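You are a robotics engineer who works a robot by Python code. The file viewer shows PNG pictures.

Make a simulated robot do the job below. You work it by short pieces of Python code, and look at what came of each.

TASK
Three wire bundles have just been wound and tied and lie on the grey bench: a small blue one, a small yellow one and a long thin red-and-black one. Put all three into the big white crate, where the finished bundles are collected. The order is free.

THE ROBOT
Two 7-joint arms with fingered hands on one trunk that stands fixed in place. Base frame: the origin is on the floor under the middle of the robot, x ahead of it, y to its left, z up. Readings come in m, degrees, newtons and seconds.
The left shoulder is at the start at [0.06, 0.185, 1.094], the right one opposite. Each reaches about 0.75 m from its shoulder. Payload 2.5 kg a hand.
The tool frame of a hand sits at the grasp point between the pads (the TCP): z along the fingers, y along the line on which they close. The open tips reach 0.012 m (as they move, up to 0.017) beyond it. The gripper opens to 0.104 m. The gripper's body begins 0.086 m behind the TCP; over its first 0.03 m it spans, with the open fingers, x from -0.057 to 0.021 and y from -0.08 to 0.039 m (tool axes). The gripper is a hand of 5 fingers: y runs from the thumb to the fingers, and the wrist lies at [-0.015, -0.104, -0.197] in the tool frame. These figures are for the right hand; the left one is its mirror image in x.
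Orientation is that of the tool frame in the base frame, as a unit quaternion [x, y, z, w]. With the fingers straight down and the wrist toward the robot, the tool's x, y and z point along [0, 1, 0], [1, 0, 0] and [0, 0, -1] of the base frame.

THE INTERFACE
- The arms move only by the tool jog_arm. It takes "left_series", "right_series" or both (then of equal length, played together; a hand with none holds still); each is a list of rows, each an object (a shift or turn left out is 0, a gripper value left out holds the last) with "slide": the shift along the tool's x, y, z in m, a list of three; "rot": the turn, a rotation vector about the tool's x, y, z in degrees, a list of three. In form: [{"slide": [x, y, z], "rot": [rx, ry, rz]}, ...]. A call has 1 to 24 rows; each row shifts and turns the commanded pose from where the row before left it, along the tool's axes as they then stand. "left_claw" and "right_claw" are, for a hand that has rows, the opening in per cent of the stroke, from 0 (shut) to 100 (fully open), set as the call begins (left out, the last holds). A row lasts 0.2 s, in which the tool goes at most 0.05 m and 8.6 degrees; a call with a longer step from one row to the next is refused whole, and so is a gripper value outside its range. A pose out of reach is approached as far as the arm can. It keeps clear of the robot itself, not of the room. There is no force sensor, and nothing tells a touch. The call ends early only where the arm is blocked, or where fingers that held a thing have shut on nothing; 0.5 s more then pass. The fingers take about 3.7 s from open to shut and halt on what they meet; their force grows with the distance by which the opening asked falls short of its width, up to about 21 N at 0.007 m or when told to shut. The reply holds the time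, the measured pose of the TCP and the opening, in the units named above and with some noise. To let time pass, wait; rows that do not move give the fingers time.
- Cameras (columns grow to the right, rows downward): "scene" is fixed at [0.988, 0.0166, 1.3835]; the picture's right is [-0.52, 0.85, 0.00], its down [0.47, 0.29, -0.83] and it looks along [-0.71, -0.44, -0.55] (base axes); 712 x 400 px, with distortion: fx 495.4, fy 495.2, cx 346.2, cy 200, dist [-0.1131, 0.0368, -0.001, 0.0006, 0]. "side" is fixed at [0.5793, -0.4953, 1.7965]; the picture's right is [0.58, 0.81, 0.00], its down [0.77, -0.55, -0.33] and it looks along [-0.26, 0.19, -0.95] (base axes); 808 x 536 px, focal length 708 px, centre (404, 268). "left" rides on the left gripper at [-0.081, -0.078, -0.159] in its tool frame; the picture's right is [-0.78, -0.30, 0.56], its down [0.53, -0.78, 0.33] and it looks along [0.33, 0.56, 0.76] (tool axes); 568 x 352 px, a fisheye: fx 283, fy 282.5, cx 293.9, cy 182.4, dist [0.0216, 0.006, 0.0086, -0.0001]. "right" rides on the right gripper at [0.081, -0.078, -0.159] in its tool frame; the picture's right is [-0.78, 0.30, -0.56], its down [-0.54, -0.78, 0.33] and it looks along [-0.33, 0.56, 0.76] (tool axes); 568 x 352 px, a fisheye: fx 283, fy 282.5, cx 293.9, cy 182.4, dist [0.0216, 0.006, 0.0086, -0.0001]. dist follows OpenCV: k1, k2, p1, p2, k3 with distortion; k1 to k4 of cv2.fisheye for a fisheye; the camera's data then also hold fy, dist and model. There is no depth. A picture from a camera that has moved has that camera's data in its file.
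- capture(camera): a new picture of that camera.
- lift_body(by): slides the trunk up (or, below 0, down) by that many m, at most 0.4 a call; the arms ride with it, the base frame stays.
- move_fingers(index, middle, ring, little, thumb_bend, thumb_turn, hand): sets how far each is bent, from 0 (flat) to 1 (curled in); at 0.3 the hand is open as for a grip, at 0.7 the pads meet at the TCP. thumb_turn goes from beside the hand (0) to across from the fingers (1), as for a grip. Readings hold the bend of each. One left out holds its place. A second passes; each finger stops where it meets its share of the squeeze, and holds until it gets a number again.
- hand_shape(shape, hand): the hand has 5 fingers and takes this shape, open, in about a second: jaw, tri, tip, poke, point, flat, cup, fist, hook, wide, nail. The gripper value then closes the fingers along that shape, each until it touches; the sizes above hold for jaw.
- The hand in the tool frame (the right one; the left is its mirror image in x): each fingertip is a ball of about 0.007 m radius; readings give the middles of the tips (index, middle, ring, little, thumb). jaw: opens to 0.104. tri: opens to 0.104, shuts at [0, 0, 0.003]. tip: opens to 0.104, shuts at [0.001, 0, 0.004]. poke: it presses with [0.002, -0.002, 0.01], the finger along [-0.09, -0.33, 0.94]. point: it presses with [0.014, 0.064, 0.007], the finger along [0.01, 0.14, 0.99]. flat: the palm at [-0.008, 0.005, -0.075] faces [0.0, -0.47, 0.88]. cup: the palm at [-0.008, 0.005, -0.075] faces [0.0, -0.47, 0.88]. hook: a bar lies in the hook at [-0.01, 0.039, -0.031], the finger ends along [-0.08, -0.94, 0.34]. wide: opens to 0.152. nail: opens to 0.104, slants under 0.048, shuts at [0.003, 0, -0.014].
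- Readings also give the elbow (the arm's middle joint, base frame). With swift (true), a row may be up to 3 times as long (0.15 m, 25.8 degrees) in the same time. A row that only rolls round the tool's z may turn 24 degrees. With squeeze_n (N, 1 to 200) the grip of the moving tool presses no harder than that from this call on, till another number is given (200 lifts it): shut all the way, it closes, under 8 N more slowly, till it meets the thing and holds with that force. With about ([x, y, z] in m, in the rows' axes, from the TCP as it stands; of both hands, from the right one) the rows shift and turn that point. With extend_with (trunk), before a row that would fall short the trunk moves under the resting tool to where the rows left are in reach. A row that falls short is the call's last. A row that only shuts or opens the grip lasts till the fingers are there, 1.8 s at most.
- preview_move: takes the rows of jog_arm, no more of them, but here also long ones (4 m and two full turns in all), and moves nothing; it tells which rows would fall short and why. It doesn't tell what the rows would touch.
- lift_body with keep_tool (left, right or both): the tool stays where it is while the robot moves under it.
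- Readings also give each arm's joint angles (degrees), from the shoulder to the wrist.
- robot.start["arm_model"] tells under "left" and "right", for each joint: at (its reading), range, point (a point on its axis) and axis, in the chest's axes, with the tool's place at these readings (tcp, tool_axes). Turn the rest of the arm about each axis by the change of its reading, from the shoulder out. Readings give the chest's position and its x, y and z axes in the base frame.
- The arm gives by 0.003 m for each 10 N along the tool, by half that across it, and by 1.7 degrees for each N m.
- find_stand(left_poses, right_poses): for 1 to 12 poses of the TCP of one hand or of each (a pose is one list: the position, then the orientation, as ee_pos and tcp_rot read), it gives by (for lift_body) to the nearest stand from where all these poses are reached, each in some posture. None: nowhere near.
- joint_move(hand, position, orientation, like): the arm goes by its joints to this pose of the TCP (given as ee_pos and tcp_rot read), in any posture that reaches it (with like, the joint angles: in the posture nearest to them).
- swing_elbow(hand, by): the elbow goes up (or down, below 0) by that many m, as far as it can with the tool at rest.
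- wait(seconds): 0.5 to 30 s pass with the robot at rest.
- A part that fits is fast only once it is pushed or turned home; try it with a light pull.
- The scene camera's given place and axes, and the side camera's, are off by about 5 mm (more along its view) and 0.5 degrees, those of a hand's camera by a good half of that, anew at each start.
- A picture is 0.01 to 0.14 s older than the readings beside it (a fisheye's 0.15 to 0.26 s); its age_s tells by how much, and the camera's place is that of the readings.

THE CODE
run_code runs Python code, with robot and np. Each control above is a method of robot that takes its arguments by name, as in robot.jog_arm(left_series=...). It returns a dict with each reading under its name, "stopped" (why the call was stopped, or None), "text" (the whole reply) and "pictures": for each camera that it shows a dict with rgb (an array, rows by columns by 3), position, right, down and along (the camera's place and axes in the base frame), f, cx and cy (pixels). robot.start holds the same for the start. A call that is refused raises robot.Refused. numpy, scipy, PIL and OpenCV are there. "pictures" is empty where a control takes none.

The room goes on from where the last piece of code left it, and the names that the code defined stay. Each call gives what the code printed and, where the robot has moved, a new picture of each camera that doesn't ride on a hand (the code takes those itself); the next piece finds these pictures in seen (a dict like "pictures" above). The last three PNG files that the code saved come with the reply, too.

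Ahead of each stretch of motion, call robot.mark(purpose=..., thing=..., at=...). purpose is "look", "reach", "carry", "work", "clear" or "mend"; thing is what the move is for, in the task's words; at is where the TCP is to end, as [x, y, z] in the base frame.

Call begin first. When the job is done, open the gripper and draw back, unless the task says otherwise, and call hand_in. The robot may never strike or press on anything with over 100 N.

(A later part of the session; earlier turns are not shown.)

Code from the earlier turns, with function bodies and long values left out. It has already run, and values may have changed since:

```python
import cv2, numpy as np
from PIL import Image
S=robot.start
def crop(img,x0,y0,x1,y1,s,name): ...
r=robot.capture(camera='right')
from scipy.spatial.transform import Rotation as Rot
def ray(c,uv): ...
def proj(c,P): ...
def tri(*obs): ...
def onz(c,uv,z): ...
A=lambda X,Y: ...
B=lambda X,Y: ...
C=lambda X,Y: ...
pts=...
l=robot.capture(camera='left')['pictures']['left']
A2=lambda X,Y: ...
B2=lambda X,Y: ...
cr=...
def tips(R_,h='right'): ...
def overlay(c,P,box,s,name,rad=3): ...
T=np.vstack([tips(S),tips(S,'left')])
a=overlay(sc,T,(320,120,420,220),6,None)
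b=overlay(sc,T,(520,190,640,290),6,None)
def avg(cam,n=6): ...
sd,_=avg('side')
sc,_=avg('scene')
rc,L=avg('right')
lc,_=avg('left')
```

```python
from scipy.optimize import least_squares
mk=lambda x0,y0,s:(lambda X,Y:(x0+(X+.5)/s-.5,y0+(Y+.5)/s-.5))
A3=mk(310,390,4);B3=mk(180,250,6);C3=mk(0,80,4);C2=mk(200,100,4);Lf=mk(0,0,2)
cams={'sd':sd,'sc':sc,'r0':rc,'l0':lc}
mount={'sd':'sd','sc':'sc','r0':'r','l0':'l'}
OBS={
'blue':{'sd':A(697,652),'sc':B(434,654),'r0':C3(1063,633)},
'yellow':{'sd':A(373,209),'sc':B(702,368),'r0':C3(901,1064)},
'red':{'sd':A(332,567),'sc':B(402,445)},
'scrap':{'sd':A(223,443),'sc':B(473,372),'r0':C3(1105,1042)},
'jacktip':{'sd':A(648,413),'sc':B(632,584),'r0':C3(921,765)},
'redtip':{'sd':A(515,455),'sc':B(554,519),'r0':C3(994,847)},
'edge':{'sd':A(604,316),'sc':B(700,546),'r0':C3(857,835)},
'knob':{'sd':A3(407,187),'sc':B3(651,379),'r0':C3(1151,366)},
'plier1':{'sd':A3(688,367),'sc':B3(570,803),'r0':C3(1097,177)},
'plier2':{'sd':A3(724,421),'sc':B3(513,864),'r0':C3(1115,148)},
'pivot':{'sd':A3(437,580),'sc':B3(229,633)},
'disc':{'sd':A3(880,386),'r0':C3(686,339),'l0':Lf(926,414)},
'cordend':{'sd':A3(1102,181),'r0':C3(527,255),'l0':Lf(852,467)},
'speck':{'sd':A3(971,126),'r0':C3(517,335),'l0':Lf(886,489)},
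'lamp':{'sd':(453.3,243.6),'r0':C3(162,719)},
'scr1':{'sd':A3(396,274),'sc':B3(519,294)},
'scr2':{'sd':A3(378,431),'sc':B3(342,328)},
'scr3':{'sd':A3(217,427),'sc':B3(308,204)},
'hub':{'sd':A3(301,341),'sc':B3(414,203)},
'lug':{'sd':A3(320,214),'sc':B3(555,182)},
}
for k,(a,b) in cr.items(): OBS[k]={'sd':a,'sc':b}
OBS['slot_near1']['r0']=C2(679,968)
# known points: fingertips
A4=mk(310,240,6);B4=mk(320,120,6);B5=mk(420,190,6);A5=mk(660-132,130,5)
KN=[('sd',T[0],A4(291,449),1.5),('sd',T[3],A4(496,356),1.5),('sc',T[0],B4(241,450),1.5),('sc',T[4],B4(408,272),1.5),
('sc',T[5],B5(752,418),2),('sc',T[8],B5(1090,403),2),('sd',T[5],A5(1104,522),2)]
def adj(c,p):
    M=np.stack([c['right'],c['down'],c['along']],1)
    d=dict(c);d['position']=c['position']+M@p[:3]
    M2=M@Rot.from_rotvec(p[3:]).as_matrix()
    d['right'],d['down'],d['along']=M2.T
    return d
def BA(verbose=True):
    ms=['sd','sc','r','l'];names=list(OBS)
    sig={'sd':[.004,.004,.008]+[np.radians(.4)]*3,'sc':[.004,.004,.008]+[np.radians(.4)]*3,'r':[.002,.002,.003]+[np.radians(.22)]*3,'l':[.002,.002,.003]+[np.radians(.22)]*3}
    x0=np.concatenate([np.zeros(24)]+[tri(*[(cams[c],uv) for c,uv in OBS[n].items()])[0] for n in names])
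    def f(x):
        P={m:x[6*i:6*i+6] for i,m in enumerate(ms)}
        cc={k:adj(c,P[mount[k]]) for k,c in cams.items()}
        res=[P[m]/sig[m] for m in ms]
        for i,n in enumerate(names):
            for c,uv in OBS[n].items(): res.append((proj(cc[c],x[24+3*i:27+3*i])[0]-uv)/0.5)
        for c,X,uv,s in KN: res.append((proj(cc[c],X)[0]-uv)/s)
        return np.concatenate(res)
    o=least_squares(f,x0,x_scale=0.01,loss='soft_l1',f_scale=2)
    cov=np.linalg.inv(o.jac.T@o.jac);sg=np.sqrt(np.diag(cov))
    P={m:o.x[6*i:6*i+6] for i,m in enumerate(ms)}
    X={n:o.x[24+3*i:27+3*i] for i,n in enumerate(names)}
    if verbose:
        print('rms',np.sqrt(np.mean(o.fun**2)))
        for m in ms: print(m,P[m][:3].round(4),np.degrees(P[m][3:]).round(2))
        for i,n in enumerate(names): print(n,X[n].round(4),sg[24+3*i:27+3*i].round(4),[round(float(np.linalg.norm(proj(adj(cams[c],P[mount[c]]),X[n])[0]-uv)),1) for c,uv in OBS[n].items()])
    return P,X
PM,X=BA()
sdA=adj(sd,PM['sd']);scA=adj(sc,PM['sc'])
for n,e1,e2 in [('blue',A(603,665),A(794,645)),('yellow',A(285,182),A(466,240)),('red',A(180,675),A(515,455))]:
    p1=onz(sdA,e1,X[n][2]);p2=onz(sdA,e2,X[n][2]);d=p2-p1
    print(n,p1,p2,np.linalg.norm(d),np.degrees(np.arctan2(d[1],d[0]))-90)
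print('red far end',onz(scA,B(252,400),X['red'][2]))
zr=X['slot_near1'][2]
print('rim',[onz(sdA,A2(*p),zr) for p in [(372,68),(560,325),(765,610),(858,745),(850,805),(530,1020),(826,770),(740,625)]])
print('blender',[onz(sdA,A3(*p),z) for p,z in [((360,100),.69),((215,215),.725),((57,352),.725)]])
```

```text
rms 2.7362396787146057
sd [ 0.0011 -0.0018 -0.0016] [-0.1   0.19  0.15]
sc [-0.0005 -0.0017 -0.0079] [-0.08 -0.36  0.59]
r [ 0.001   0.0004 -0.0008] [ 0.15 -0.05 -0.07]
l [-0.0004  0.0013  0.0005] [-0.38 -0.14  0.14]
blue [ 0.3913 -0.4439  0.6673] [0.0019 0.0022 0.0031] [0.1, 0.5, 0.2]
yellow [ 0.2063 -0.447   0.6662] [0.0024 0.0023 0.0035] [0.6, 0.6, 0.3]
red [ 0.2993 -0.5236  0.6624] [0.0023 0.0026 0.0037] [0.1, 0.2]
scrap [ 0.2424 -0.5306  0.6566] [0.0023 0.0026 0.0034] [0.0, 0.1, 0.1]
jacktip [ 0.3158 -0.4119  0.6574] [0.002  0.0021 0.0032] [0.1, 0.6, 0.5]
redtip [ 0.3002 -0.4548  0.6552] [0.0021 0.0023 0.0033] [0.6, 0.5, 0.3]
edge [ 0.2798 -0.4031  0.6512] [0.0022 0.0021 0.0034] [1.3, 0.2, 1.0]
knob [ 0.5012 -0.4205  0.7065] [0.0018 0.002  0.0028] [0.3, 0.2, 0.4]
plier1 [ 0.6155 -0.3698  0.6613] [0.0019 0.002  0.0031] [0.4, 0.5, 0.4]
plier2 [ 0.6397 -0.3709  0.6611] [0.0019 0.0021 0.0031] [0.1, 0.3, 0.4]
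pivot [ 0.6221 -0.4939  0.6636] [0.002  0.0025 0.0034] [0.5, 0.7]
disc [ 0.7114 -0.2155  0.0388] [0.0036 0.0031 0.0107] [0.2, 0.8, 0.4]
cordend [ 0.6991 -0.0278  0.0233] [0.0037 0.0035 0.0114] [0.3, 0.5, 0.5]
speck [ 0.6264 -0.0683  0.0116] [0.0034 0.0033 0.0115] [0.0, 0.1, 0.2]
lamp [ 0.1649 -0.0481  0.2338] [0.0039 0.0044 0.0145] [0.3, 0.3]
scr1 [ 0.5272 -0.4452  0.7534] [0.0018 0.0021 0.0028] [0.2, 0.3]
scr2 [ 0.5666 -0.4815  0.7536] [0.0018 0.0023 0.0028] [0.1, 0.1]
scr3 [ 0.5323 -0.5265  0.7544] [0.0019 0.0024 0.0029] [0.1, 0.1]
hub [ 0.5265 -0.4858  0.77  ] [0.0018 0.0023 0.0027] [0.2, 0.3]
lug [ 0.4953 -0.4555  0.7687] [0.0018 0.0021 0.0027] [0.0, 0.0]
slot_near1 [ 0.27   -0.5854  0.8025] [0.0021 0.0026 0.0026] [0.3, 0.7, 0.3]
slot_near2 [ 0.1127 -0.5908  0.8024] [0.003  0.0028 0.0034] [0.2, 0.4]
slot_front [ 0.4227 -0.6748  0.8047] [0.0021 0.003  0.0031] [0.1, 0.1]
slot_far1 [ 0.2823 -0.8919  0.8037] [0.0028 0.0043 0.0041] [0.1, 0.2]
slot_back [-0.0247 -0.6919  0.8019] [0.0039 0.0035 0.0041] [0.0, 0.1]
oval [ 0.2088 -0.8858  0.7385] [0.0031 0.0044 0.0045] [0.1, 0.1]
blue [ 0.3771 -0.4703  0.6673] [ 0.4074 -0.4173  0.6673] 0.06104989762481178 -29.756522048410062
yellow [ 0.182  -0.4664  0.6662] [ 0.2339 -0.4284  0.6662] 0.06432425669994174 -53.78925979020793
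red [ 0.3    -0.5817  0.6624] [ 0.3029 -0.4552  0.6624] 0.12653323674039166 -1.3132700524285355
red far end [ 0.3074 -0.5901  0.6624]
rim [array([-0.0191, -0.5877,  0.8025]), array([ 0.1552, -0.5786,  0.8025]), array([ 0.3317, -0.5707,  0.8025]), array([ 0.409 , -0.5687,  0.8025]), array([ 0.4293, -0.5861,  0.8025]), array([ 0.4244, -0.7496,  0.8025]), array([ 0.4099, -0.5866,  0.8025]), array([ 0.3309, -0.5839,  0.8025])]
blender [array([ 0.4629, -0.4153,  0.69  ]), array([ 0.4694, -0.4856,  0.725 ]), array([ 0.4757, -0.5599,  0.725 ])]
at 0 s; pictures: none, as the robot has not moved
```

```python
KN[0]=('sd',T[3],A4(291,449),1.5);KN[1]=('sd',T[0],A4(496,356),1.5)
PM,X=BA()
sdA=adj(sd,PM['sd']);scA=adj(sc,PM['sc'])
R0=np.array([[0,1,0],[1,0,0],[0,0,-1.]]).T
def ori(yaw,rx=0,ry=0):
    return Rot.from_euler('z',yaw,degrees=True)*Rot.from_matrix(R0)*Rot.from_rotvec([rx,ry,0],degrees=True)
def pose(p,R): return [float(v) for v in list(p)+list(R.as_quat())]
PS={'blue':([.391,-.444,.668],ori(-30)),'yel':([.206,-.447,.668],ori(-54)),'red':([.30,-.52,.668],ori(-2,0,-10)),
'c1':([.33,-.70,.69],ori(-60)),'c2':([.33,-.74,.69],ori(-75)),'c3':([.33,-.76,.69],ori(-85)),'c1h':([.33,-.70,.86],ori(-60)),'c4':([.33,-.76,.69],ori(-70,-10))}
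for k,(p,R) in PS.items():
    try: o=robot.find_stand(right_poses=[pose(p,R)]); print(k,o['text'], 'wrist',(p+R.apply([-.015,-.104,-.197])).round(3),'cam',(p+R.apply([.081,-.078,-.159])).round(3))
    except Exception as e: print(k,e)
print(robot.find_stand(right_poses=[pose(*v) for v in PS.values()]))
```

```text
rms 0.5714404463698207
sd [ 0.0008 -0.0025 -0.0012] [-0.1   0.19  0.18]
sc [-0.0004 -0.0015 -0.0072] [-0.04 -0.34  0.61]
r [ 0.0009  0.0008 -0.0012] [ 0.11 -0.05 -0.06]
l [-0.0004  0.0013  0.0004] [-0.41 -0.12  0.15]
blue [ 0.3904 -0.4439  0.6673] [0.0015 0.0016 0.0028] [0.1, 0.5, 0.2]
yellow [ 0.2054 -0.447   0.6664] [0.0019 0.0017 0.0032] [0.6, 0.5, 0.3]
red [ 0.2983 -0.5237  0.6626] [0.0019 0.0018 0.0035] [0.1, 0.2]
scrap [ 0.2415 -0.5306  0.6568] [0.0019 0.0019 0.0031] [0.0, 0.1, 0.1]
jacktip [ 0.3149 -0.4119  0.6575] [0.0016 0.0015 0.0029] [0.2, 0.6, 0.5]
redtip [ 0.2994 -0.4548  0.6553] [0.0017 0.0016 0.003 ] [0.6, 0.5, 0.3]
edge [ 0.279  -0.4031  0.6513] [0.0018 0.0016 0.0031] [1.3, 0.2, 1.0]
knob [ 0.5003 -0.4206  0.7065] [0.0014 0.0015 0.0025] [0.3, 0.2, 0.4]
plier1 [ 0.6146 -0.37    0.6613] [0.0016 0.0016 0.0028] [0.4, 0.5, 0.4]
plier2 [ 0.6388 -0.3711  0.661 ] [0.0016 0.0016 0.0028] [0.1, 0.3, 0.4]
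pivot [ 0.6211 -0.4941  0.6636] [0.0017 0.0019 0.0031] [0.5, 0.7]
disc [ 0.7106 -0.2158  0.0381] [0.0035 0.0029 0.0099] [0.2, 0.8, 0.4]
cordend [ 0.6984 -0.028   0.0223] [0.0036 0.0034 0.0106] [0.3, 0.5, 0.5]
speck [ 0.6256 -0.0686  0.0107] [0.0033 0.0032 0.0106] [0.0, 0.1, 0.2]
lamp [ 0.1639 -0.0479  0.2328] [0.0035 0.0044 0.0141] [0.3, 0.3]
scr1 [ 0.5262 -0.4453  0.7534] [0.0014 0.0015 0.0026] [0.2, 0.3]
scr2 [ 0.5656 -0.4816  0.7536] [0.0015 0.0016 0.0026] [0.1, 0.1]
scr3 [ 0.5314 -0.5266  0.7544] [0.0015 0.0017 0.0028] [0.1, 0.1]
hub [ 0.5256 -0.4859  0.77  ] [0.0015 0.0016 0.0026] [0.2, 0.3]
lug [ 0.4944 -0.4556  0.7687] [0.0014 0.0015 0.0025] [0.0, 0.0]
slot_near1 [ 0.2692 -0.5853  0.8027] [0.0016 0.0019 0.0024] [0.3, 0.7, 0.3]
slot_near2 [ 0.1118 -0.5907  0.8026] [0.0025 0.0021 0.0033] [0.2, 0.4]
slot_front [ 0.4217 -0.6748  0.8047] [0.0017 0.0022 0.003 ] [0.1, 0.1]
slot_far1 [ 0.2812 -0.8918  0.804 ] [0.0023 0.0034 0.004 ] [0.1, 0.2]
slot_back [-0.0256 -0.6917  0.8023] [0.0034 0.0027 0.0039] [0.1, 0.1]
oval [ 0.2078 -0.8857  0.7388] [0.0027 0.0035 0.0044] [0.1, 0.1]
blue by: 0.0 wrist [ 0.293 -0.405  0.865] cam [ 0.364 -0.335  0.827]
yel by: 0.0 wrist [ 0.133 -0.372  0.865] cam [ 0.226 -0.336  0.827]
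red by: 0.0 wrist [ 0.197 -0.497  0.865] cam [ 0.226 -0.41   0.811]
c1 by: -0.2 wrist [ 0.265 -0.617  0.887] cam [ 0.361 -0.592  0.849]
c2 by: None wrist [ 0.289 -0.643  0.887] cam [ 0.388 -0.644  0.849]
c3 by: None wrist [ 0.306 -0.658  0.887] cam [ 0.404 -0.675  0.849]
c1h by: 0.0 wrist [ 0.265 -0.617  1.057] cam [ 0.361 -0.592  1.019]
c4 by: -0.2 wrist [ 0.269 -0.637  0.866] cam [ 0.37  -0.634  0.833]
{'stopped': None, 'text': 'by: None', 'by': None, 'pictures': {}}
at 0 s; pictures: scene, side
```

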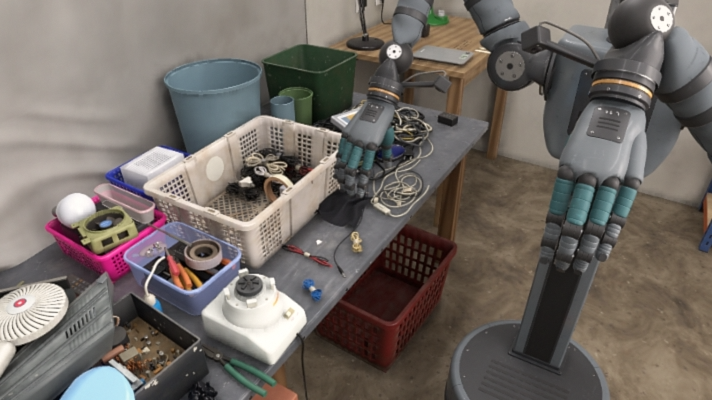

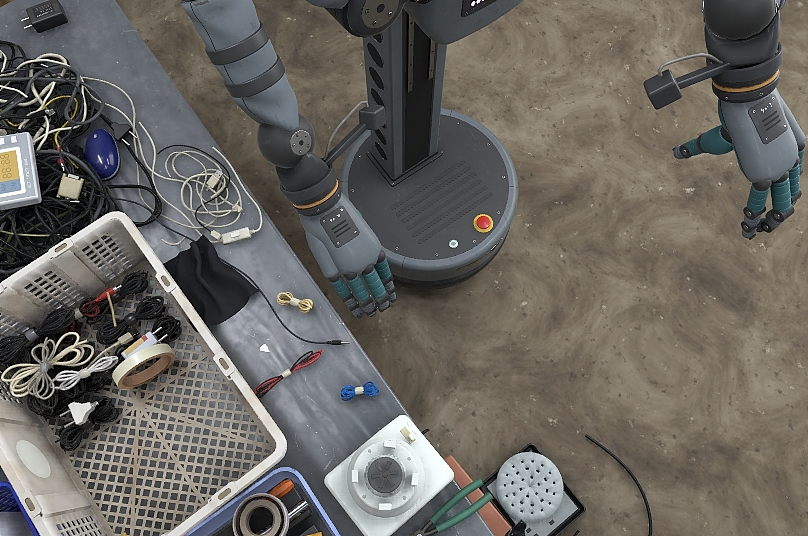

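```python
print('tape',tri((sdA,A2(425,490)),(scA,B2(597,305))),[onz(sdA,A2(*p),.69) for p in [(350,590),(450,570),(525,505)]])
print('black bundle',[onz(sdA,A2(*p),.675) for p in [(360,670),(215,780),(540,430)]])
print('floor corners',[onz(sdA,A2(*p),.66) for p in [(215,800),(350,1030)]])
def rows_between(seq):
    rows=[]
    for (p0,Ra),(p1,Rb) in zip(seq[:-1],seq[1:]):
        rows.append({'slide':[float(v) for v in Ra.inv().apply(np.array(p1)-np.array(p0))],'rot':[float(v) for v in (Ra.inv()*Rb).as_rotvec(degrees=True)]})
    return rows
last=S
def cur(): return np.array(last['right_ee_pos']),Rot.from_quat(last['right_tcp_rot'])
for dz in (0.12,0.15):
    W=[([.39,-.444,.72],ori(-30)),([.39,-.444,.668],ori(-30)),([.37,-.48,.85],ori(-40)),([.275,-.75,.85],ori(-66,-5)),([.275,-.755,.68],ori(-66,-5)),([.275,-.75,.85],ori(-66,-5)),
    ([.22,-.48,.85],ori(-56)),([.205,-.447,.668],ori(-54)),([.22,-.48,.85],ori(-56)),([.335,-.725,.85],ori(-62,-5)),([.335,-.725,.68],ori(-62,-5)),([.335,-.725,.85],ori(-62,-5)),
    ([.30,-.48,.85],ori(-10,0,-10)),([.30,-.52,.668],ori(-2,0,-10)),([.30,-.48,.85],ori(-10,0,-10)),([.295,-.69,.85],ori(-60)),([.295,-.69,.68],ori(-60))]
    seq=[cur()]+[(np.array(p)+[0,0,dz],R) for p,R in W]
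    try: o=robot.preview_move(right_series=rows_between(seq));print(dz,o)
    except Exception as e: print(e)
```

```text
tape (array([ 0.1757, -0.6828,  0.7608]), [0.0054, 0.0054]) [array([ 0.1676, -0.7494,  0.69  ]), array([ 0.1888, -0.702 ,  0.69  ]), array([ 0.1817, -0.653 ,  0.69  ])]
black bundle [array([ 0.2021, -0.7686,  0.675 ]), array([ 0.2082, -0.8557,  0.675 ]), array([ 0.1451, -0.628 ,  0.675 ])]
floor corners [array([ 0.2123, -0.8652,  0.66  ]), array([ 0.3525, -0.8619,  0.66  ])]
0.12 {'stopped': None, 'text': 'every row is in reach\nright fingertips at the last pose, as now bent (base frame): [[0.33, -0.736, 0.799], [0.315, -0.746, 0.798], [0.301, -0.754, 0.802], [0.287, -0.76, 0.821], [0.266, -0.638, 0.8]]', 'every row is in reach': '', 'right fingertips at the last pose, as now bent (base frame)': [[0.33, -0.736, 0.799], [0.315, -0.746, 0.798], [0.301, -0.754, 0.802], [0.287, -0.76, 0.821], [0.266, -0.638, 0.8]], 'pictures': {}}
0.15 {'stopped': None, 'text': 'every row is in reach\nright fingertips at the last pose, as now bent (base frame): [[0.33, -0.736, 0.829], [0.315, -0.746, 0.828], [0.301, -0.754, 0.832], [0.287, -0.76, 0.851], [0.266, -0.638, 0.83]]', 'every row is in reach': '', 'right fingertips at the last pose, as now bent (base frame)': [[0.33, -0.736, 0.829], [0.315, -0.746, 0.828], [0.301, -0.754, 0.832], [0.287, -0.76, 0.851], [0.266, -0.638, 0.83]], 'pictures': {}}
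at 0 s; pictures: scene, side
```

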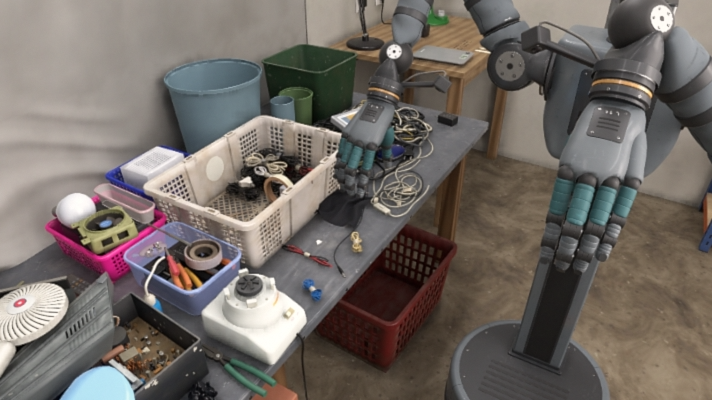

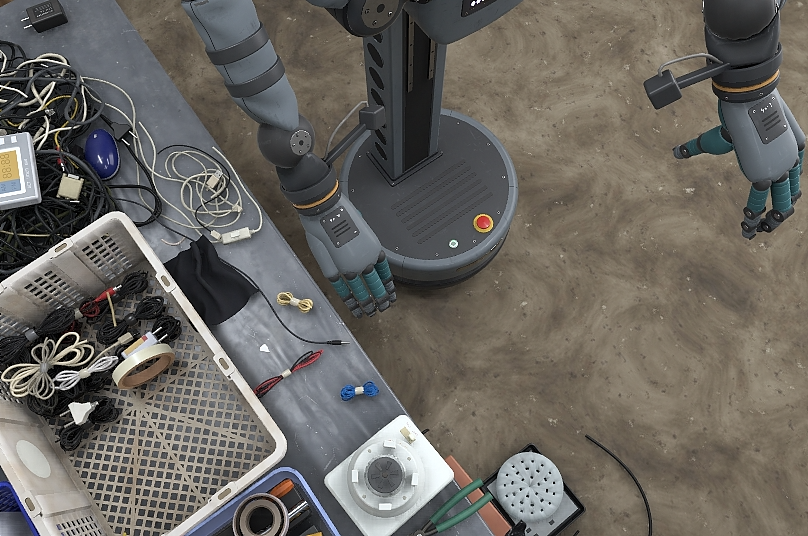

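```python
from scipy.spatial.transform import Slerp
from scipy.interpolate import PchipInterpolator
CMD=cur()
def path(W,start=None,step=0.035,ang=7.0,slow_start=False,slow_end=False,nmin=1):
    p0,Ra=start or CMD
    P=np.array([p0]+[w[0] for w in W],float);Rs=[Ra]+[w[1] for w in W]
    V=np.array([(R*Ra.inv()).as_rotvec() for R in Rs])
    s=np.r_[0,np.cumsum(np.maximum(np.linalg.norm(np.diff(P,axis=0),axis=1),1e-4))]
    fp=PchipInterpolator(s,P);fv=PchipInterpolator(s,V)
    u=np.linspace(0,s[-1],600);pp=fp(u);vv=fv(u)
    dl=np.linalg.norm(np.diff(pp,axis=0),axis=1);da=np.degrees(np.linalg.norm(np.diff(vv,axis=0),axis=1))
    l=np.cumsum(dl);st=np.full(len(dl),step)
    if slow_start: st=np.minimum(st,0.006+0.6*l)
    if slow_end: st=np.minimum(st,0.006+0.6*(l[-1]-l))
    c=np.r_[0,np.cumsum(np.maximum(dl/st,da/ang)+1e-9)]
    n=max(nmin,int(np.ceil(c[-1])));uu=np.interp(np.linspace(0,c[-1],n+1),c,u)
    return [(fp(t),Rot.from_rotvec(fv(t))*Ra) for t in uu]
def show(o):
    print('stopped',o['stopped'],'t',o['time'])
    for k in ['right_ee_pos','right_tcp_rot','right_gripper_width','right_bend','right_fingertips','right_joint angles','right_elbow','chest position']: print(' ',k,o.get(k))
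    print('  cmd',CMD[0].round(4),'rot err',(Rot.from_quat(o['right_tcp_rot'])*CMD[1].inv()).as_rotvec(degrees=True).round(2))
    print('  tips base',tips(o).round(4).tolist())
def go(W,claw=None,squeeze=None,**kw):
    global CMD,last
    seq=path(W,**kw);rows=rows_between(seq);assert len(rows)<=24,len(rows)
    a={'right_series':rows}
    if claw is not None:a['right_claw']=claw
    if squeeze is not None:a['squeeze_n']=squeeze
    last=robot.jog_arm(**a);CMD=seq[-1];print(len(rows),'rows');show(last);return last
def snap(n=4):
    c,_=avg('right',n);return c
robot.mark(purpose='reach',thing='small blue wire bundle',at=[0.390,-0.444,0.670])
last=robot.hand_shape(shape='tri',hand='right');show(last)
last=robot.lift_body(by=-0.13);CMD=cur();show(last)
r1=snap()
go([([.390,-.444,.715],ori(-30))],claw=42,step=0.02,slow_end=True)
r2=snap()
crop(r1['rgb'],0,0,568,352,2.5,'a.png')
overlay(adj(r2,PM['r']),np.vstack([tips(last),X['blue']]),(0,0,568,352),2.5,'b.png',2);
```

```text
stopped None t 0.9
  right_ee_pos [0.2986, -0.3584, 0.9133]
  right_tcp_rot [0.708, 0.706, 0.0, -0.002]
  right_gripper_width 0.1025
  right_bend [0.31, 0.3, 0.92, 0.92, 0.3, 0.97]
  right_fingertips [[0.0082, 0.0574, 0.0028], [-0.0091, 0.0593, 0.004], [-0.0248, -0.0082, -0.0503], [-0.0364, -0.009, -0.0554], [0.0003, -0.0589, 0.0012]]
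  right_joint angles [11.7, 146.2, -50.4, 137.2, 17.7, 1.5, 104.4]
  right_elbow [0.0279, -0.35, 1.307]
  chest position [0.0033, -0.0015, 1.0953]
  cmd [ 0.2986 -0.3587  0.9136] rot err [0. 0. 0.]
  tips base [[0.356, -0.3504, 0.9104], [0.3579, -0.3677, 0.9091], [0.2905, -0.3833, 0.9636], [0.2897, -0.3949, 0.9686], [0.2397, -0.3579, 0.9123]]
stopped None t 3.0
  right_ee_pos [0.2983, -0.3589, 0.7843]
  right_tcp_rot [0.708, 0.706, 0.0, -0.002]
  right_gripper_width 0.1025
  right_bend [0.31, 0.3, 0.95, 0.96, 0.3, 0.97]
  right_fingertips [[0.0082, 0.0574, 0.0028], [-0.0091, 0.0593, 0.004], [-0.025, -0.0066, -0.055], [-0.0359, -0.0081, -0.0616], [-0.0003, -0.0606, 0.002]]
  right_joint angles [11.8, 146.1, -50.4, 137.2, 13.6, 1.4, 108.4]
  right_elbow [0.0267, -0.3514, 1.1789]
  chest position [0.0031, -0.0027, 0.965]
  cmd [ 0.2983 -0.3589  0.7843] rot err [0. 0. 0.]
  tips base [[0.3557, -0.3509, 0.7814], [0.3576, -0.3682, 0.7801], [0.2918, -0.384, 0.8392], [0.2903, -0.395, 0.8458], [0.2377, -0.359, 0.7825]]
9 rows
stopped None t 6.1
  right_ee_pos [0.389, -0.4434, 0.7151]
  right_tcp_rot [0.866, 0.5, 0.001, 0.001]
  right_gripper_width 0.0442
  right_bend [0.53, 0.53, 0.95, 0.96, 0.53, 1.0]
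  right_fingertips [[0.0094, 0.0298, 0.0041], [-0.0092, 0.0295, 0.0032], [-0.0248, -0.0067, -0.0563], [-0.0359, -0.0081, -0.0616], [-0.0001, -0.0304, 0.0028]]
  right_joint angles [-21.5, 133.3, -28.1, 114.3, 32.6, -17.9, 119.5]
  right_elbow [0.143, -0.387, 1.1244]
  chest position [0.0033, -0.0026, 0.9651]
  cmd [ 0.39  -0.444  0.715] rot err [-0.04 -0.16  0.  ]
  tips base [[0.4195, -0.4502, 0.7111], [0.41, -0.4661, 0.712], [0.3706, -0.4615, 0.7714], [0.3639, -0.4704, 0.7767], [0.3626, -0.4283, 0.7122]]
at 6 s; pictures: scene, side, a.png, b.png
```

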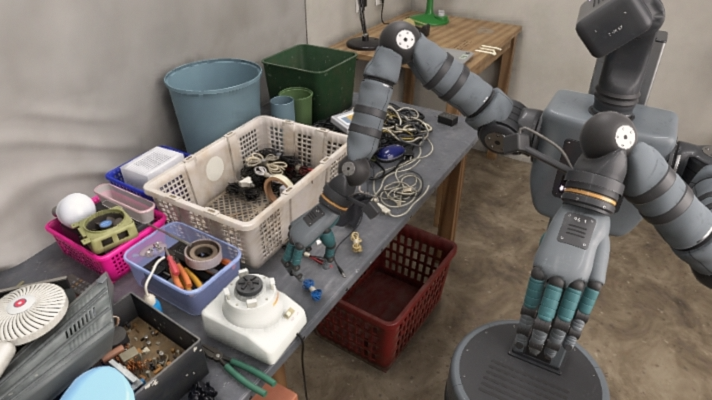

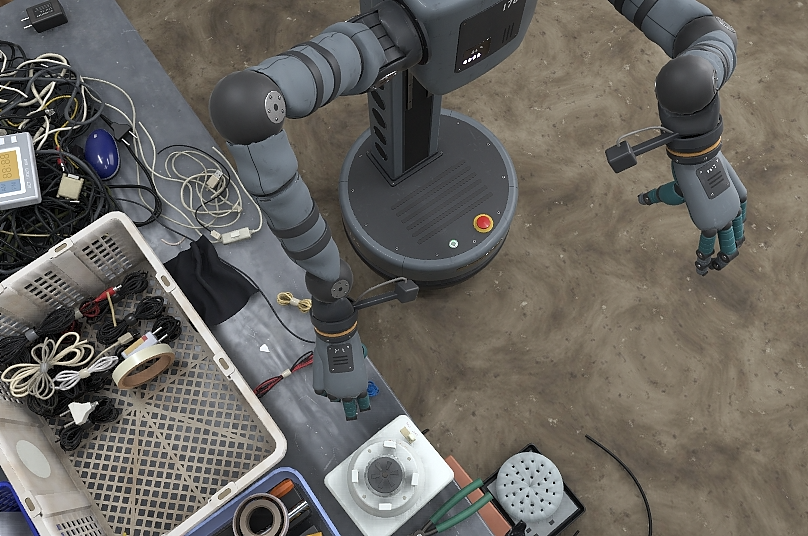

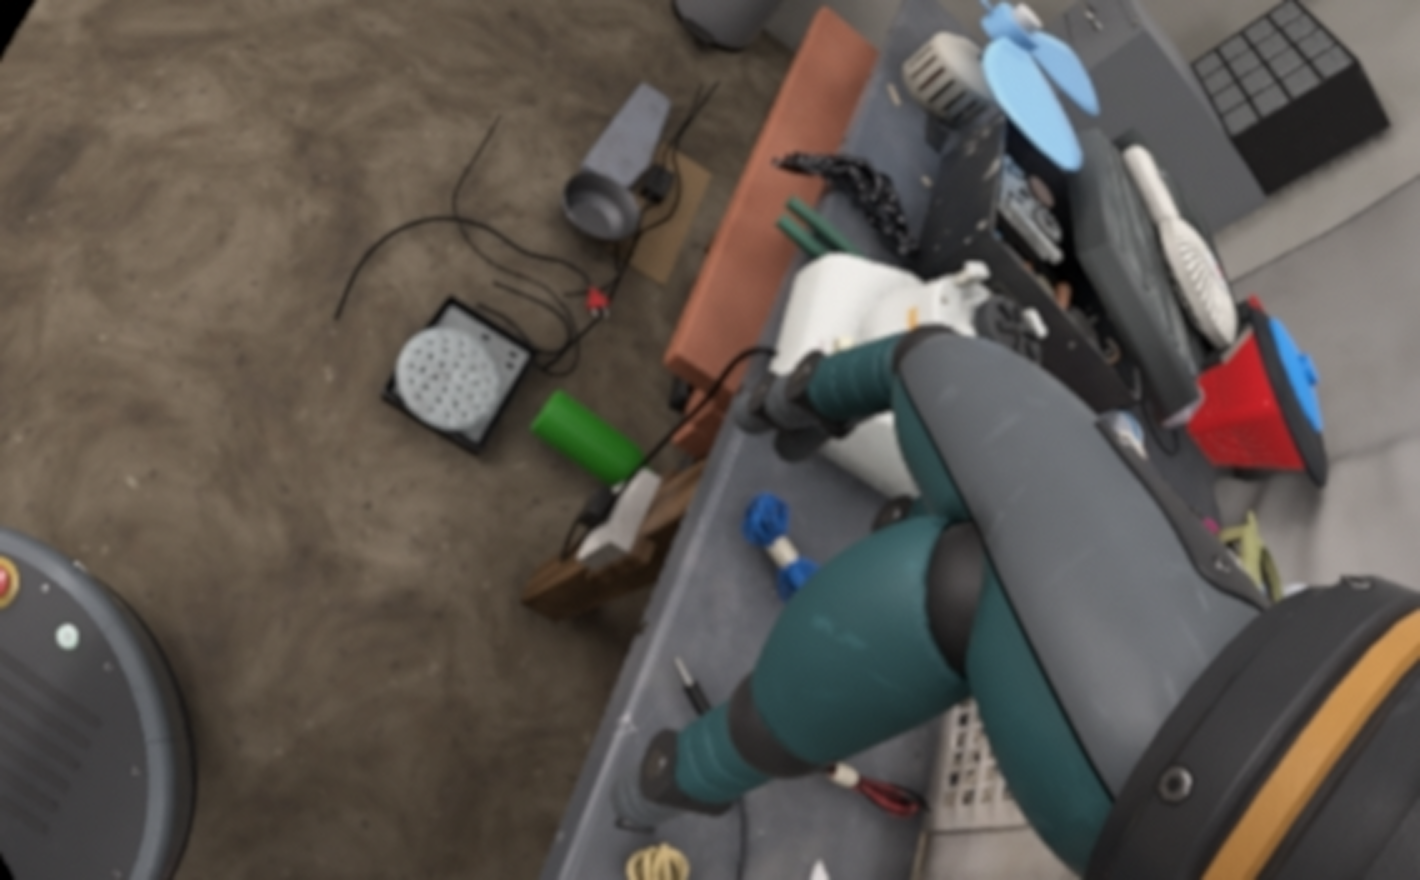

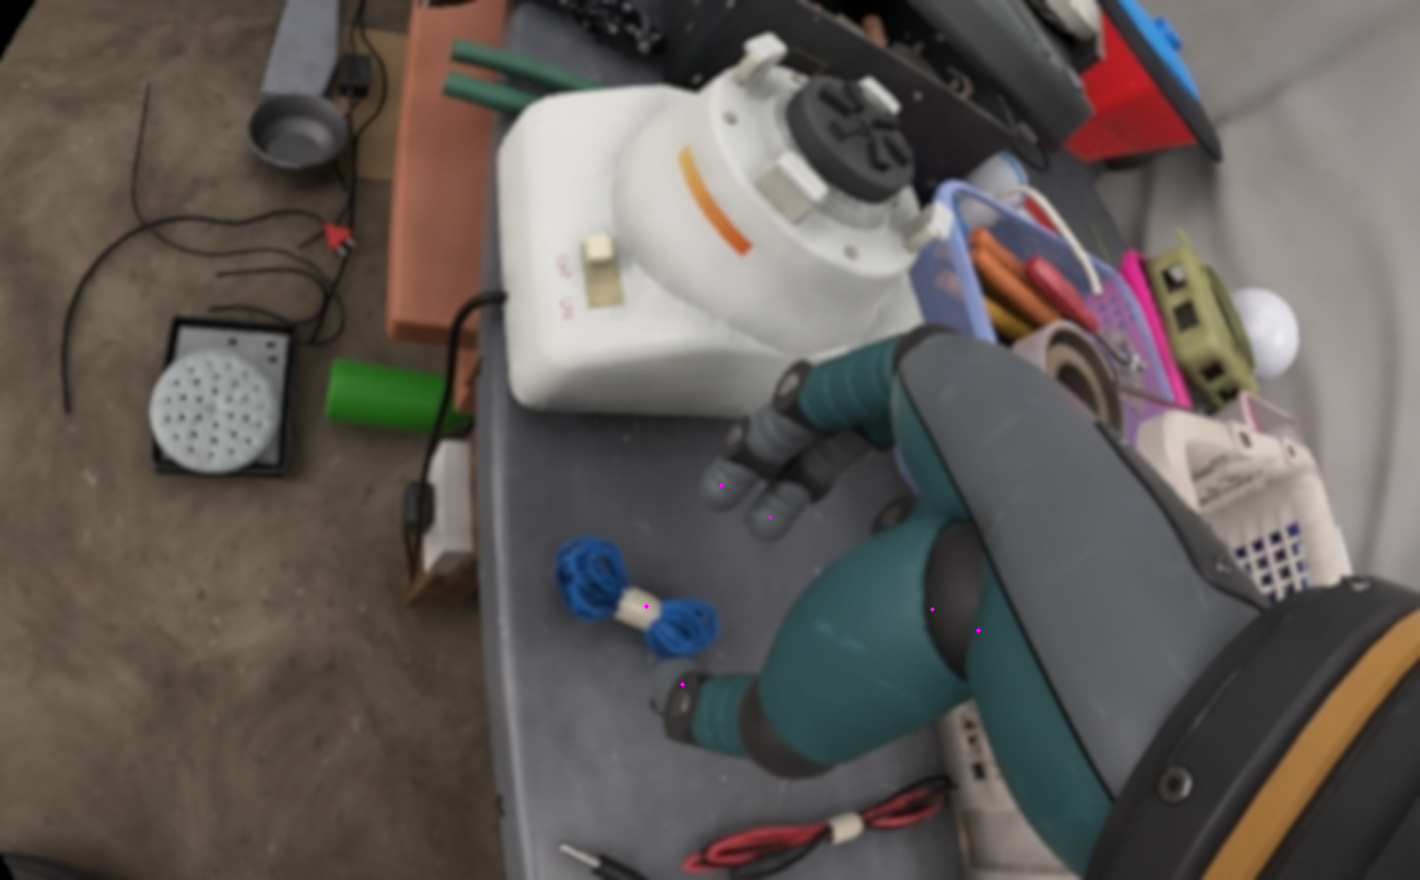

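```python
D=mk(0,0,2.5)
cams.update(r1=r1,r2=r2);mount.update(r1='r',r2='r')
for n,p in {'blue':(783,551),'red':(845,776),'jacktip':(677,658),'edge':(627,718),'disc':(448,377),'cordend':(337,319),'speck':(329,373),'lamp':(67,636),'plier1':(782,221),'plier2':(790,203)}.items(): OBS[n]['r1']=D(*p)
for n,p in {'blue':(638,608),'red':(846,827),'jacktip':(560,846),'redtip':(684,866),'disc':(212,408),'cordend':(68,413),'plier1':(446,83),'plier2':(454,50),'knob':(598,246),'scr1':(730,117)}.items(): OBS[n]['r2']=D(*p)
t2=tips(last)
KN+= [('r2',t2[0],D(721,487),1.5),('r2',t2[1],D(768,518),1.5)]
PM,X=BA()
sdA=adj(sd,PM['sd']);scA=adj(sc,PM['sc']);r2A=adj(r2,PM['r'])
print([onz(r2A,D(*p),X['blue'][2]) for p in [(592,578),(682,629)]])
overlay(r2A,np.vstack([tips(last),X['blue']]),(200,160,360,310),6,'b.png',2);
```

```text
rms 0.7455053342890262
sd [ 0.0002 -0.0021  0.0029] [-0.13  0.3  -0.02]
sc [ 0.0007 -0.0006 -0.006 ] [-0.08 -0.42  0.39]
r [0.0031 0.0001 0.0019] [ 0.27 -0.48 -0.08]
l [-0.0008  0.0015  0.001 ] [-0.49 -0.3   0.17]
blue [ 0.3921 -0.442   0.6676] [0.0007 0.0008 0.0015] [0.2, 0.5, 0.3, 0.2, 0.3]
yellow [ 0.2084 -0.4456  0.6672] [0.0009 0.001  0.0022] [0.7, 0.6, 0.2]
red [ 0.3009 -0.5221  0.6624] [0.0007 0.001  0.0016] [0.3, 0.0, 0.6, 0.3]
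scrap [ 0.2445 -0.5286  0.6571] [0.0009 0.0011 0.002 ] [0.1, 0.1, 0.1]
jacktip [ 0.3176 -0.4102  0.6591] [0.0007 0.0007 0.0016] [0.2, 0.8, 0.5, 1.1, 0.5]
redtip [ 0.302  -0.4533  0.6562] [0.0007 0.0009 0.0018] [0.6, 0.5, 0.6, 0.2]
edge [ 0.2828 -0.4012  0.6543] [0.0008 0.0008 0.0017] [1.9, 0.3, 0.9, 0.8]
knob [ 0.5018 -0.4183  0.7063] [0.0008 0.0009 0.0014] [0.5, 0.4, 0.2, 0.3]
plier1 [ 0.6151 -0.3682  0.6602] [0.0011 0.001  0.0015] [0.9, 0.6, 0.3, 1.1, 0.4]
plier2 [ 0.6394 -0.369   0.6601] [0.0011 0.0011 0.0015] [0.5, 0.3, 0.4, 0.5, 0.2]
pivot [ 0.6224 -0.4914  0.6634] [0.0011 0.0012 0.0022] [0.5, 0.7]
disc [ 0.7126 -0.2109  0.0357] [0.0028 0.0018 0.0064] [0.5, 1.2, 0.5, 0.2, 0.4]
cordend [ 0.7007 -0.0224  0.0122] [0.003  0.0025 0.0067] [0.6, 0.4, 0.7, 0.6, 0.6]
speck [ 0.6274 -0.0637  0.0059] [0.0027 0.0023 0.0072] [0.1, 0.5, 0.2, 0.3]
lamp [ 0.1634 -0.0434  0.221 ] [0.0022 0.0037 0.0111] [0.3, 0.3, 0.7]
scr1 [ 0.528  -0.4427  0.7535] [0.0009 0.0009 0.0013] [0.5, 0.4, 0.3]
scr2 [ 0.5669 -0.4793  0.7531] [0.001  0.0011 0.0019] [0.1, 0.1]
scr3 [ 0.5329 -0.5242  0.7539] [0.001  0.0011 0.0019] [0.0, 0.0]
hub [ 0.527  -0.4837  0.7695] [0.001  0.001  0.0018] [0.2, 0.2]
lug [ 0.4958 -0.4537  0.7683] [0.001  0.001  0.0018] [0.0, 0.0]
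slot_near1 [ 0.2722 -0.5834  0.8022] [0.0008 0.0011 0.0016] [0.5, 0.6, 0.2]
slot_near2 [ 0.1157 -0.5892  0.8027] [0.0016 0.0013 0.0025] [0.2, 0.3]
slot_front [ 0.424  -0.6723  0.8039] [0.0011 0.0013 0.0022] [0.2, 0.3]
slot_far1 [ 0.2849 -0.8885  0.803 ] [0.0015 0.002  0.0029] [0.0, 0.0]
slot_back [-0.0203 -0.6898  0.8025] [0.0023 0.0017 0.003 ] [0.1, 0.1]
oval [ 0.212  -0.8823  0.7383] [0.0017 0.0021 0.0032] [0.0, 0.1]
[array([ 0.402 , -0.4265,  0.6676]), array([ 0.3842, -0.4577,  0.6676])]
at 6 s; pictures: b.png
```

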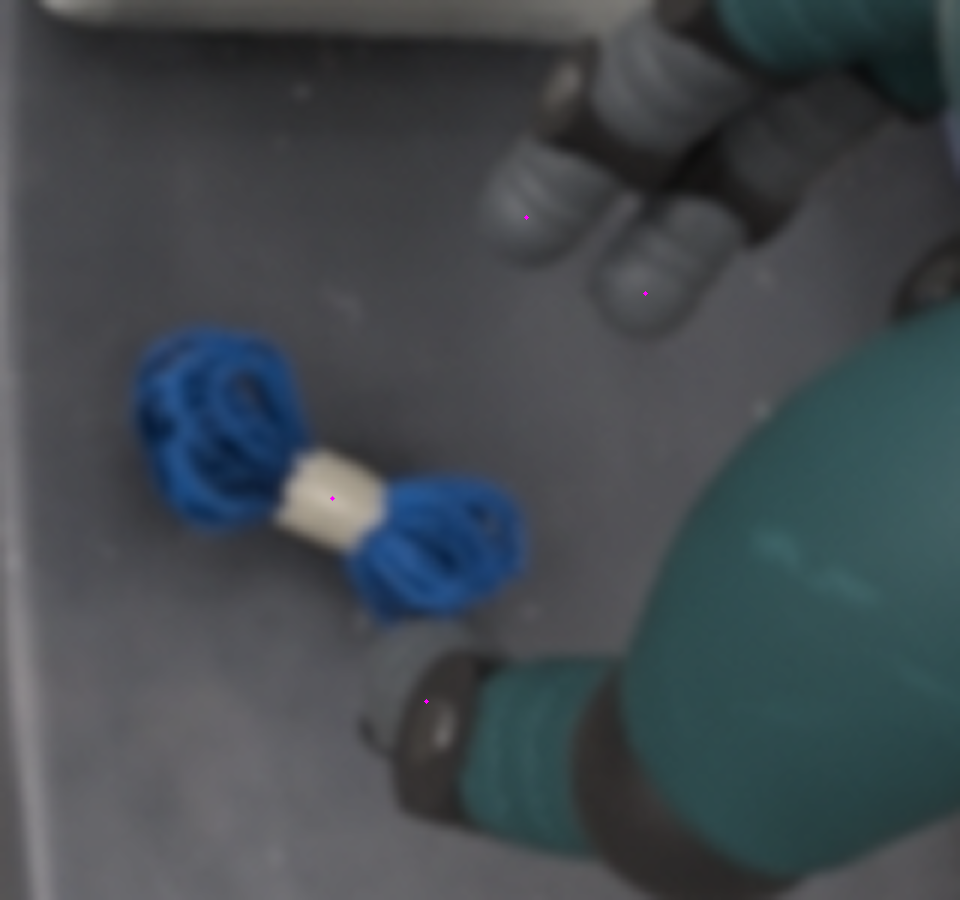

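```python
def grip(claw,squeeze=None,n=1):
    global last
    a={'right_series':[{'slide':[0,0,0],'rot':[0,0,0]}]*n,'right_claw':claw}
    if squeeze: a['squeeze_n']=squeeze
    last=robot.jog_arm(**a);show(last)
go([([.393,-.4425,.6695],ori(-30))],step=0.02,slow_end=True)
grip(0,8)
r3=snap()
overlay(adj(r3,PM['r']),np.vstack([tips(last),X['blue']]),(220,140,380,310),6,'b.png',2);
print(last['text'])
```

```text
4 rows
stopped None t 7.2
  right_ee_pos [0.3919, -0.4391, 0.6711]
  right_tcp_rot [0.866, 0.5, 0.001, 0.0]
  right_gripper_width 0.0442
  right_bend [0.53, 0.53, 0.95, 0.96, 0.53, 1.0]
  right_fingertips [[0.0094, 0.0298, 0.0041], [-0.0092, 0.0295, 0.0032], [-0.0248, -0.0067, -0.0563], [-0.0359, -0.0081, -0.0616], [-0.0001, -0.0304, 0.0028]]
  right_joint angles [-29.5, 123.4, -20.5, 111.3, 28.0, -24.7, 118.1]
  right_elbow [0.1475, -0.4135, 1.0802]
  chest position [0.0034, -0.0027, 0.9651]
  cmd [ 0.393  -0.4425  0.6695] rot err [ 0.06 -0.1   0.  ]
  tips base [[0.4224, -0.4459, 0.667], [0.4129, -0.4618, 0.6679], [0.3736, -0.4573, 0.7274], [0.3668, -0.4662, 0.7326], [0.3655, -0.424, 0.6683]]
stopped None t 9.3
  right_ee_pos [0.3932, -0.4398, 0.6705]
  right_tcp_rot [0.866, 0.5, 0.001, 0.001]
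  right_gripper_width 0.0109
  right_bend [0.67, 0.68, 0.98, 0.99, 0.63, 1.0]
  right_fingertips [[0.0093, 0.01, 0.0045], [-0.0101, 0.0102, 0.0043], [-0.0245, -0.0083, -0.0601], [-0.036, -0.0078, -0.0665], [-0.0003, -0.0152, 0.002]]
  right_joint angles [-29.7, 123.4, -20.4, 111.3, 28.1, -24.7, 118.1]
  right_elbow [0.1475, -0.4135, 1.0802]
  chest position [0.0034, -0.0027, 0.9651]
  cmd [ 0.393  -0.4425  0.6695] rot err [-0.04 -0.16  0.  ]
  tips base [[0.4065, -0.4367, 0.666], [0.397, -0.4536, 0.6662], [0.3736, -0.4568, 0.7306], [0.3683, -0.467, 0.737], [0.3799, -0.4325, 0.6685]]
time: 9.3
left_ee_pos: [0.5089, -0.0048, 0.9391]
left_tcp_rot: [0.707, 0.707, -0.001, -0.002]
left_gripper_width: 0.1036
left_shape: jaw
left_bend: [0.3, 0.3, 0.3, 0.3, 0.3, 0.97]
left_fingertips: [[-0.0051, 0.0581, 0.0032], [0.0108, 0.0595, 0.0031], [0.0292, 0.0597, 0.0001], [0.0425, 0.0564, -0.018], [0.0, -0.0592, 0.002]]
left_joint angles: [89.5, 5.7, -49.5, 83.1, 44.3, -113.1, 53.5]
left_elbow: [0.3299, 0.1956, 0.9772]
right_ee_pos: [0.3932, -0.4398, 0.6705]
right_tcp_rot: [0.866, 0.5, 0.001, 0.001]
right_gripper_width: 0.0109
right_shape: tri
right_bend: [0.67, 0.68, 0.98, 0.99, 0.63, 1.0]
right_fingertips: [[0.0093, 0.01, 0.0045], [-0.0101, 0.0102, 0.0043], [-0.0245, -0.0083, -0.0601], [-0.036, -0.0078, -0.0665], [-0.0003, -0.0152, 0.002]]
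right_joint angles: [-29.7, 123.4, -20.4, 111.3, 28.1, -24.7, 118.1]
right_elbow: [0.1475, -0.4135, 1.0802]
right joints allow a turn about the tool's z of: [110.0, -100.0]
trunk travel left (down, up): [-0.519, 0.331]
chest position: [0.0034, -0.0027, 0.9651]
chest axes: [[1.0, 0.0, -0.0036], [0.0, 1.0, 0.002], [0.0036, -0.002, 1.0]]
at 9 s; pictures: scene, side, b.png
```

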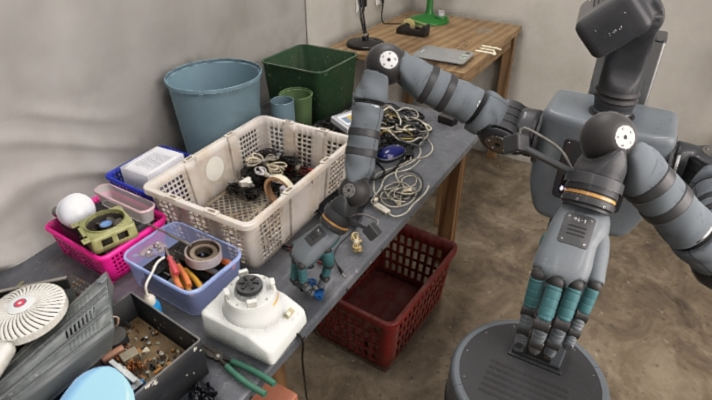

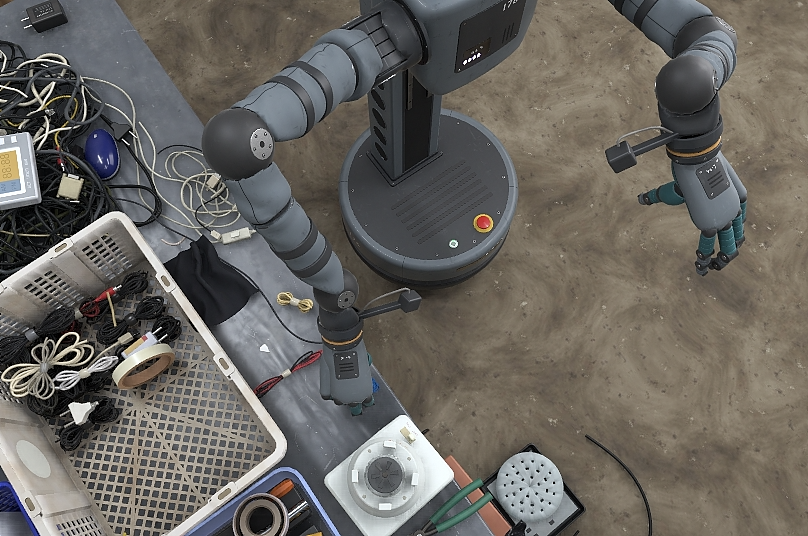

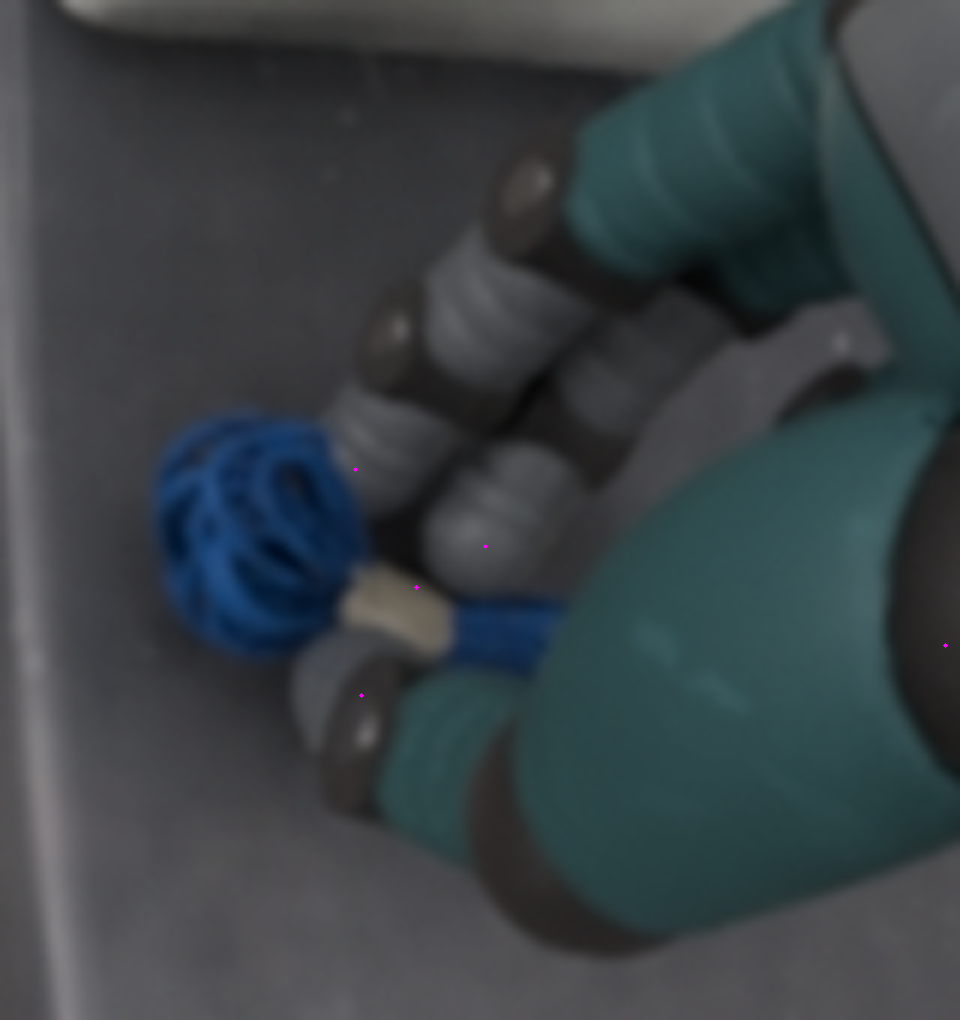

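```python
def sync():
    global CMD
    CMD=cur()
sync()
robot.mark(purpose='carry',thing='small blue wire bundle',at=[0.287,-0.750,0.678])
go([([.393,-.441,.72],ori(-30)),([.38,-.48,.82],ori(-37,-1)),([.345,-.58,.86],ori(-50,-3)),([.30,-.71,.845],ori(-62,-5)),([.287,-.75,.745],ori(-66,-5))],slow_start=True,step=0.035)
r4=snap()
crop(r4['rgb'],0,0,568,352,2.5,'a.png')
```

```text
17 rows
stopped stopped in row 17 (right hand): the held thing left the tool; the commanded pose is now the measured one t 13.9
  right_ee_pos [0.2861, -0.7545, 0.744]
  right_tcp_rot [0.977, 0.209, 0.01, 0.043]
  right_gripper_width 0.0
  right_bend [0.7, 0.71, 0.95, 0.96, 0.7, 1.0]
  right_fingertips [[0.0089, 0.0026, 0.0035], [-0.0091, 0.0041, 0.0043], [-0.0251, -0.0069, -0.0562], [-0.0359, -0.0083, -0.0612], [0.0005, -0.0071, 0.0033]]
  right_joint angles [4.6, 101.4, -40.2, 51.5, 100.7, -32.2, 31.8]
  right_elbow [0.0736, -0.4518, 1.0082]
  chest position [0.0026, -0.0037, 0.9638]
  cmd [ 0.287 -0.75   0.745] rot err [-0.02 -0.11  0.15]
  tips base [[0.2954, -0.7535, 0.7408], [0.2796, -0.7623, 0.7401], [0.2583, -0.754, 0.7993], [0.2477, -0.7568, 0.8042], [0.2838, -0.7481, 0.7401]]
at 14 s; pictures: scene, side, a.png
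```

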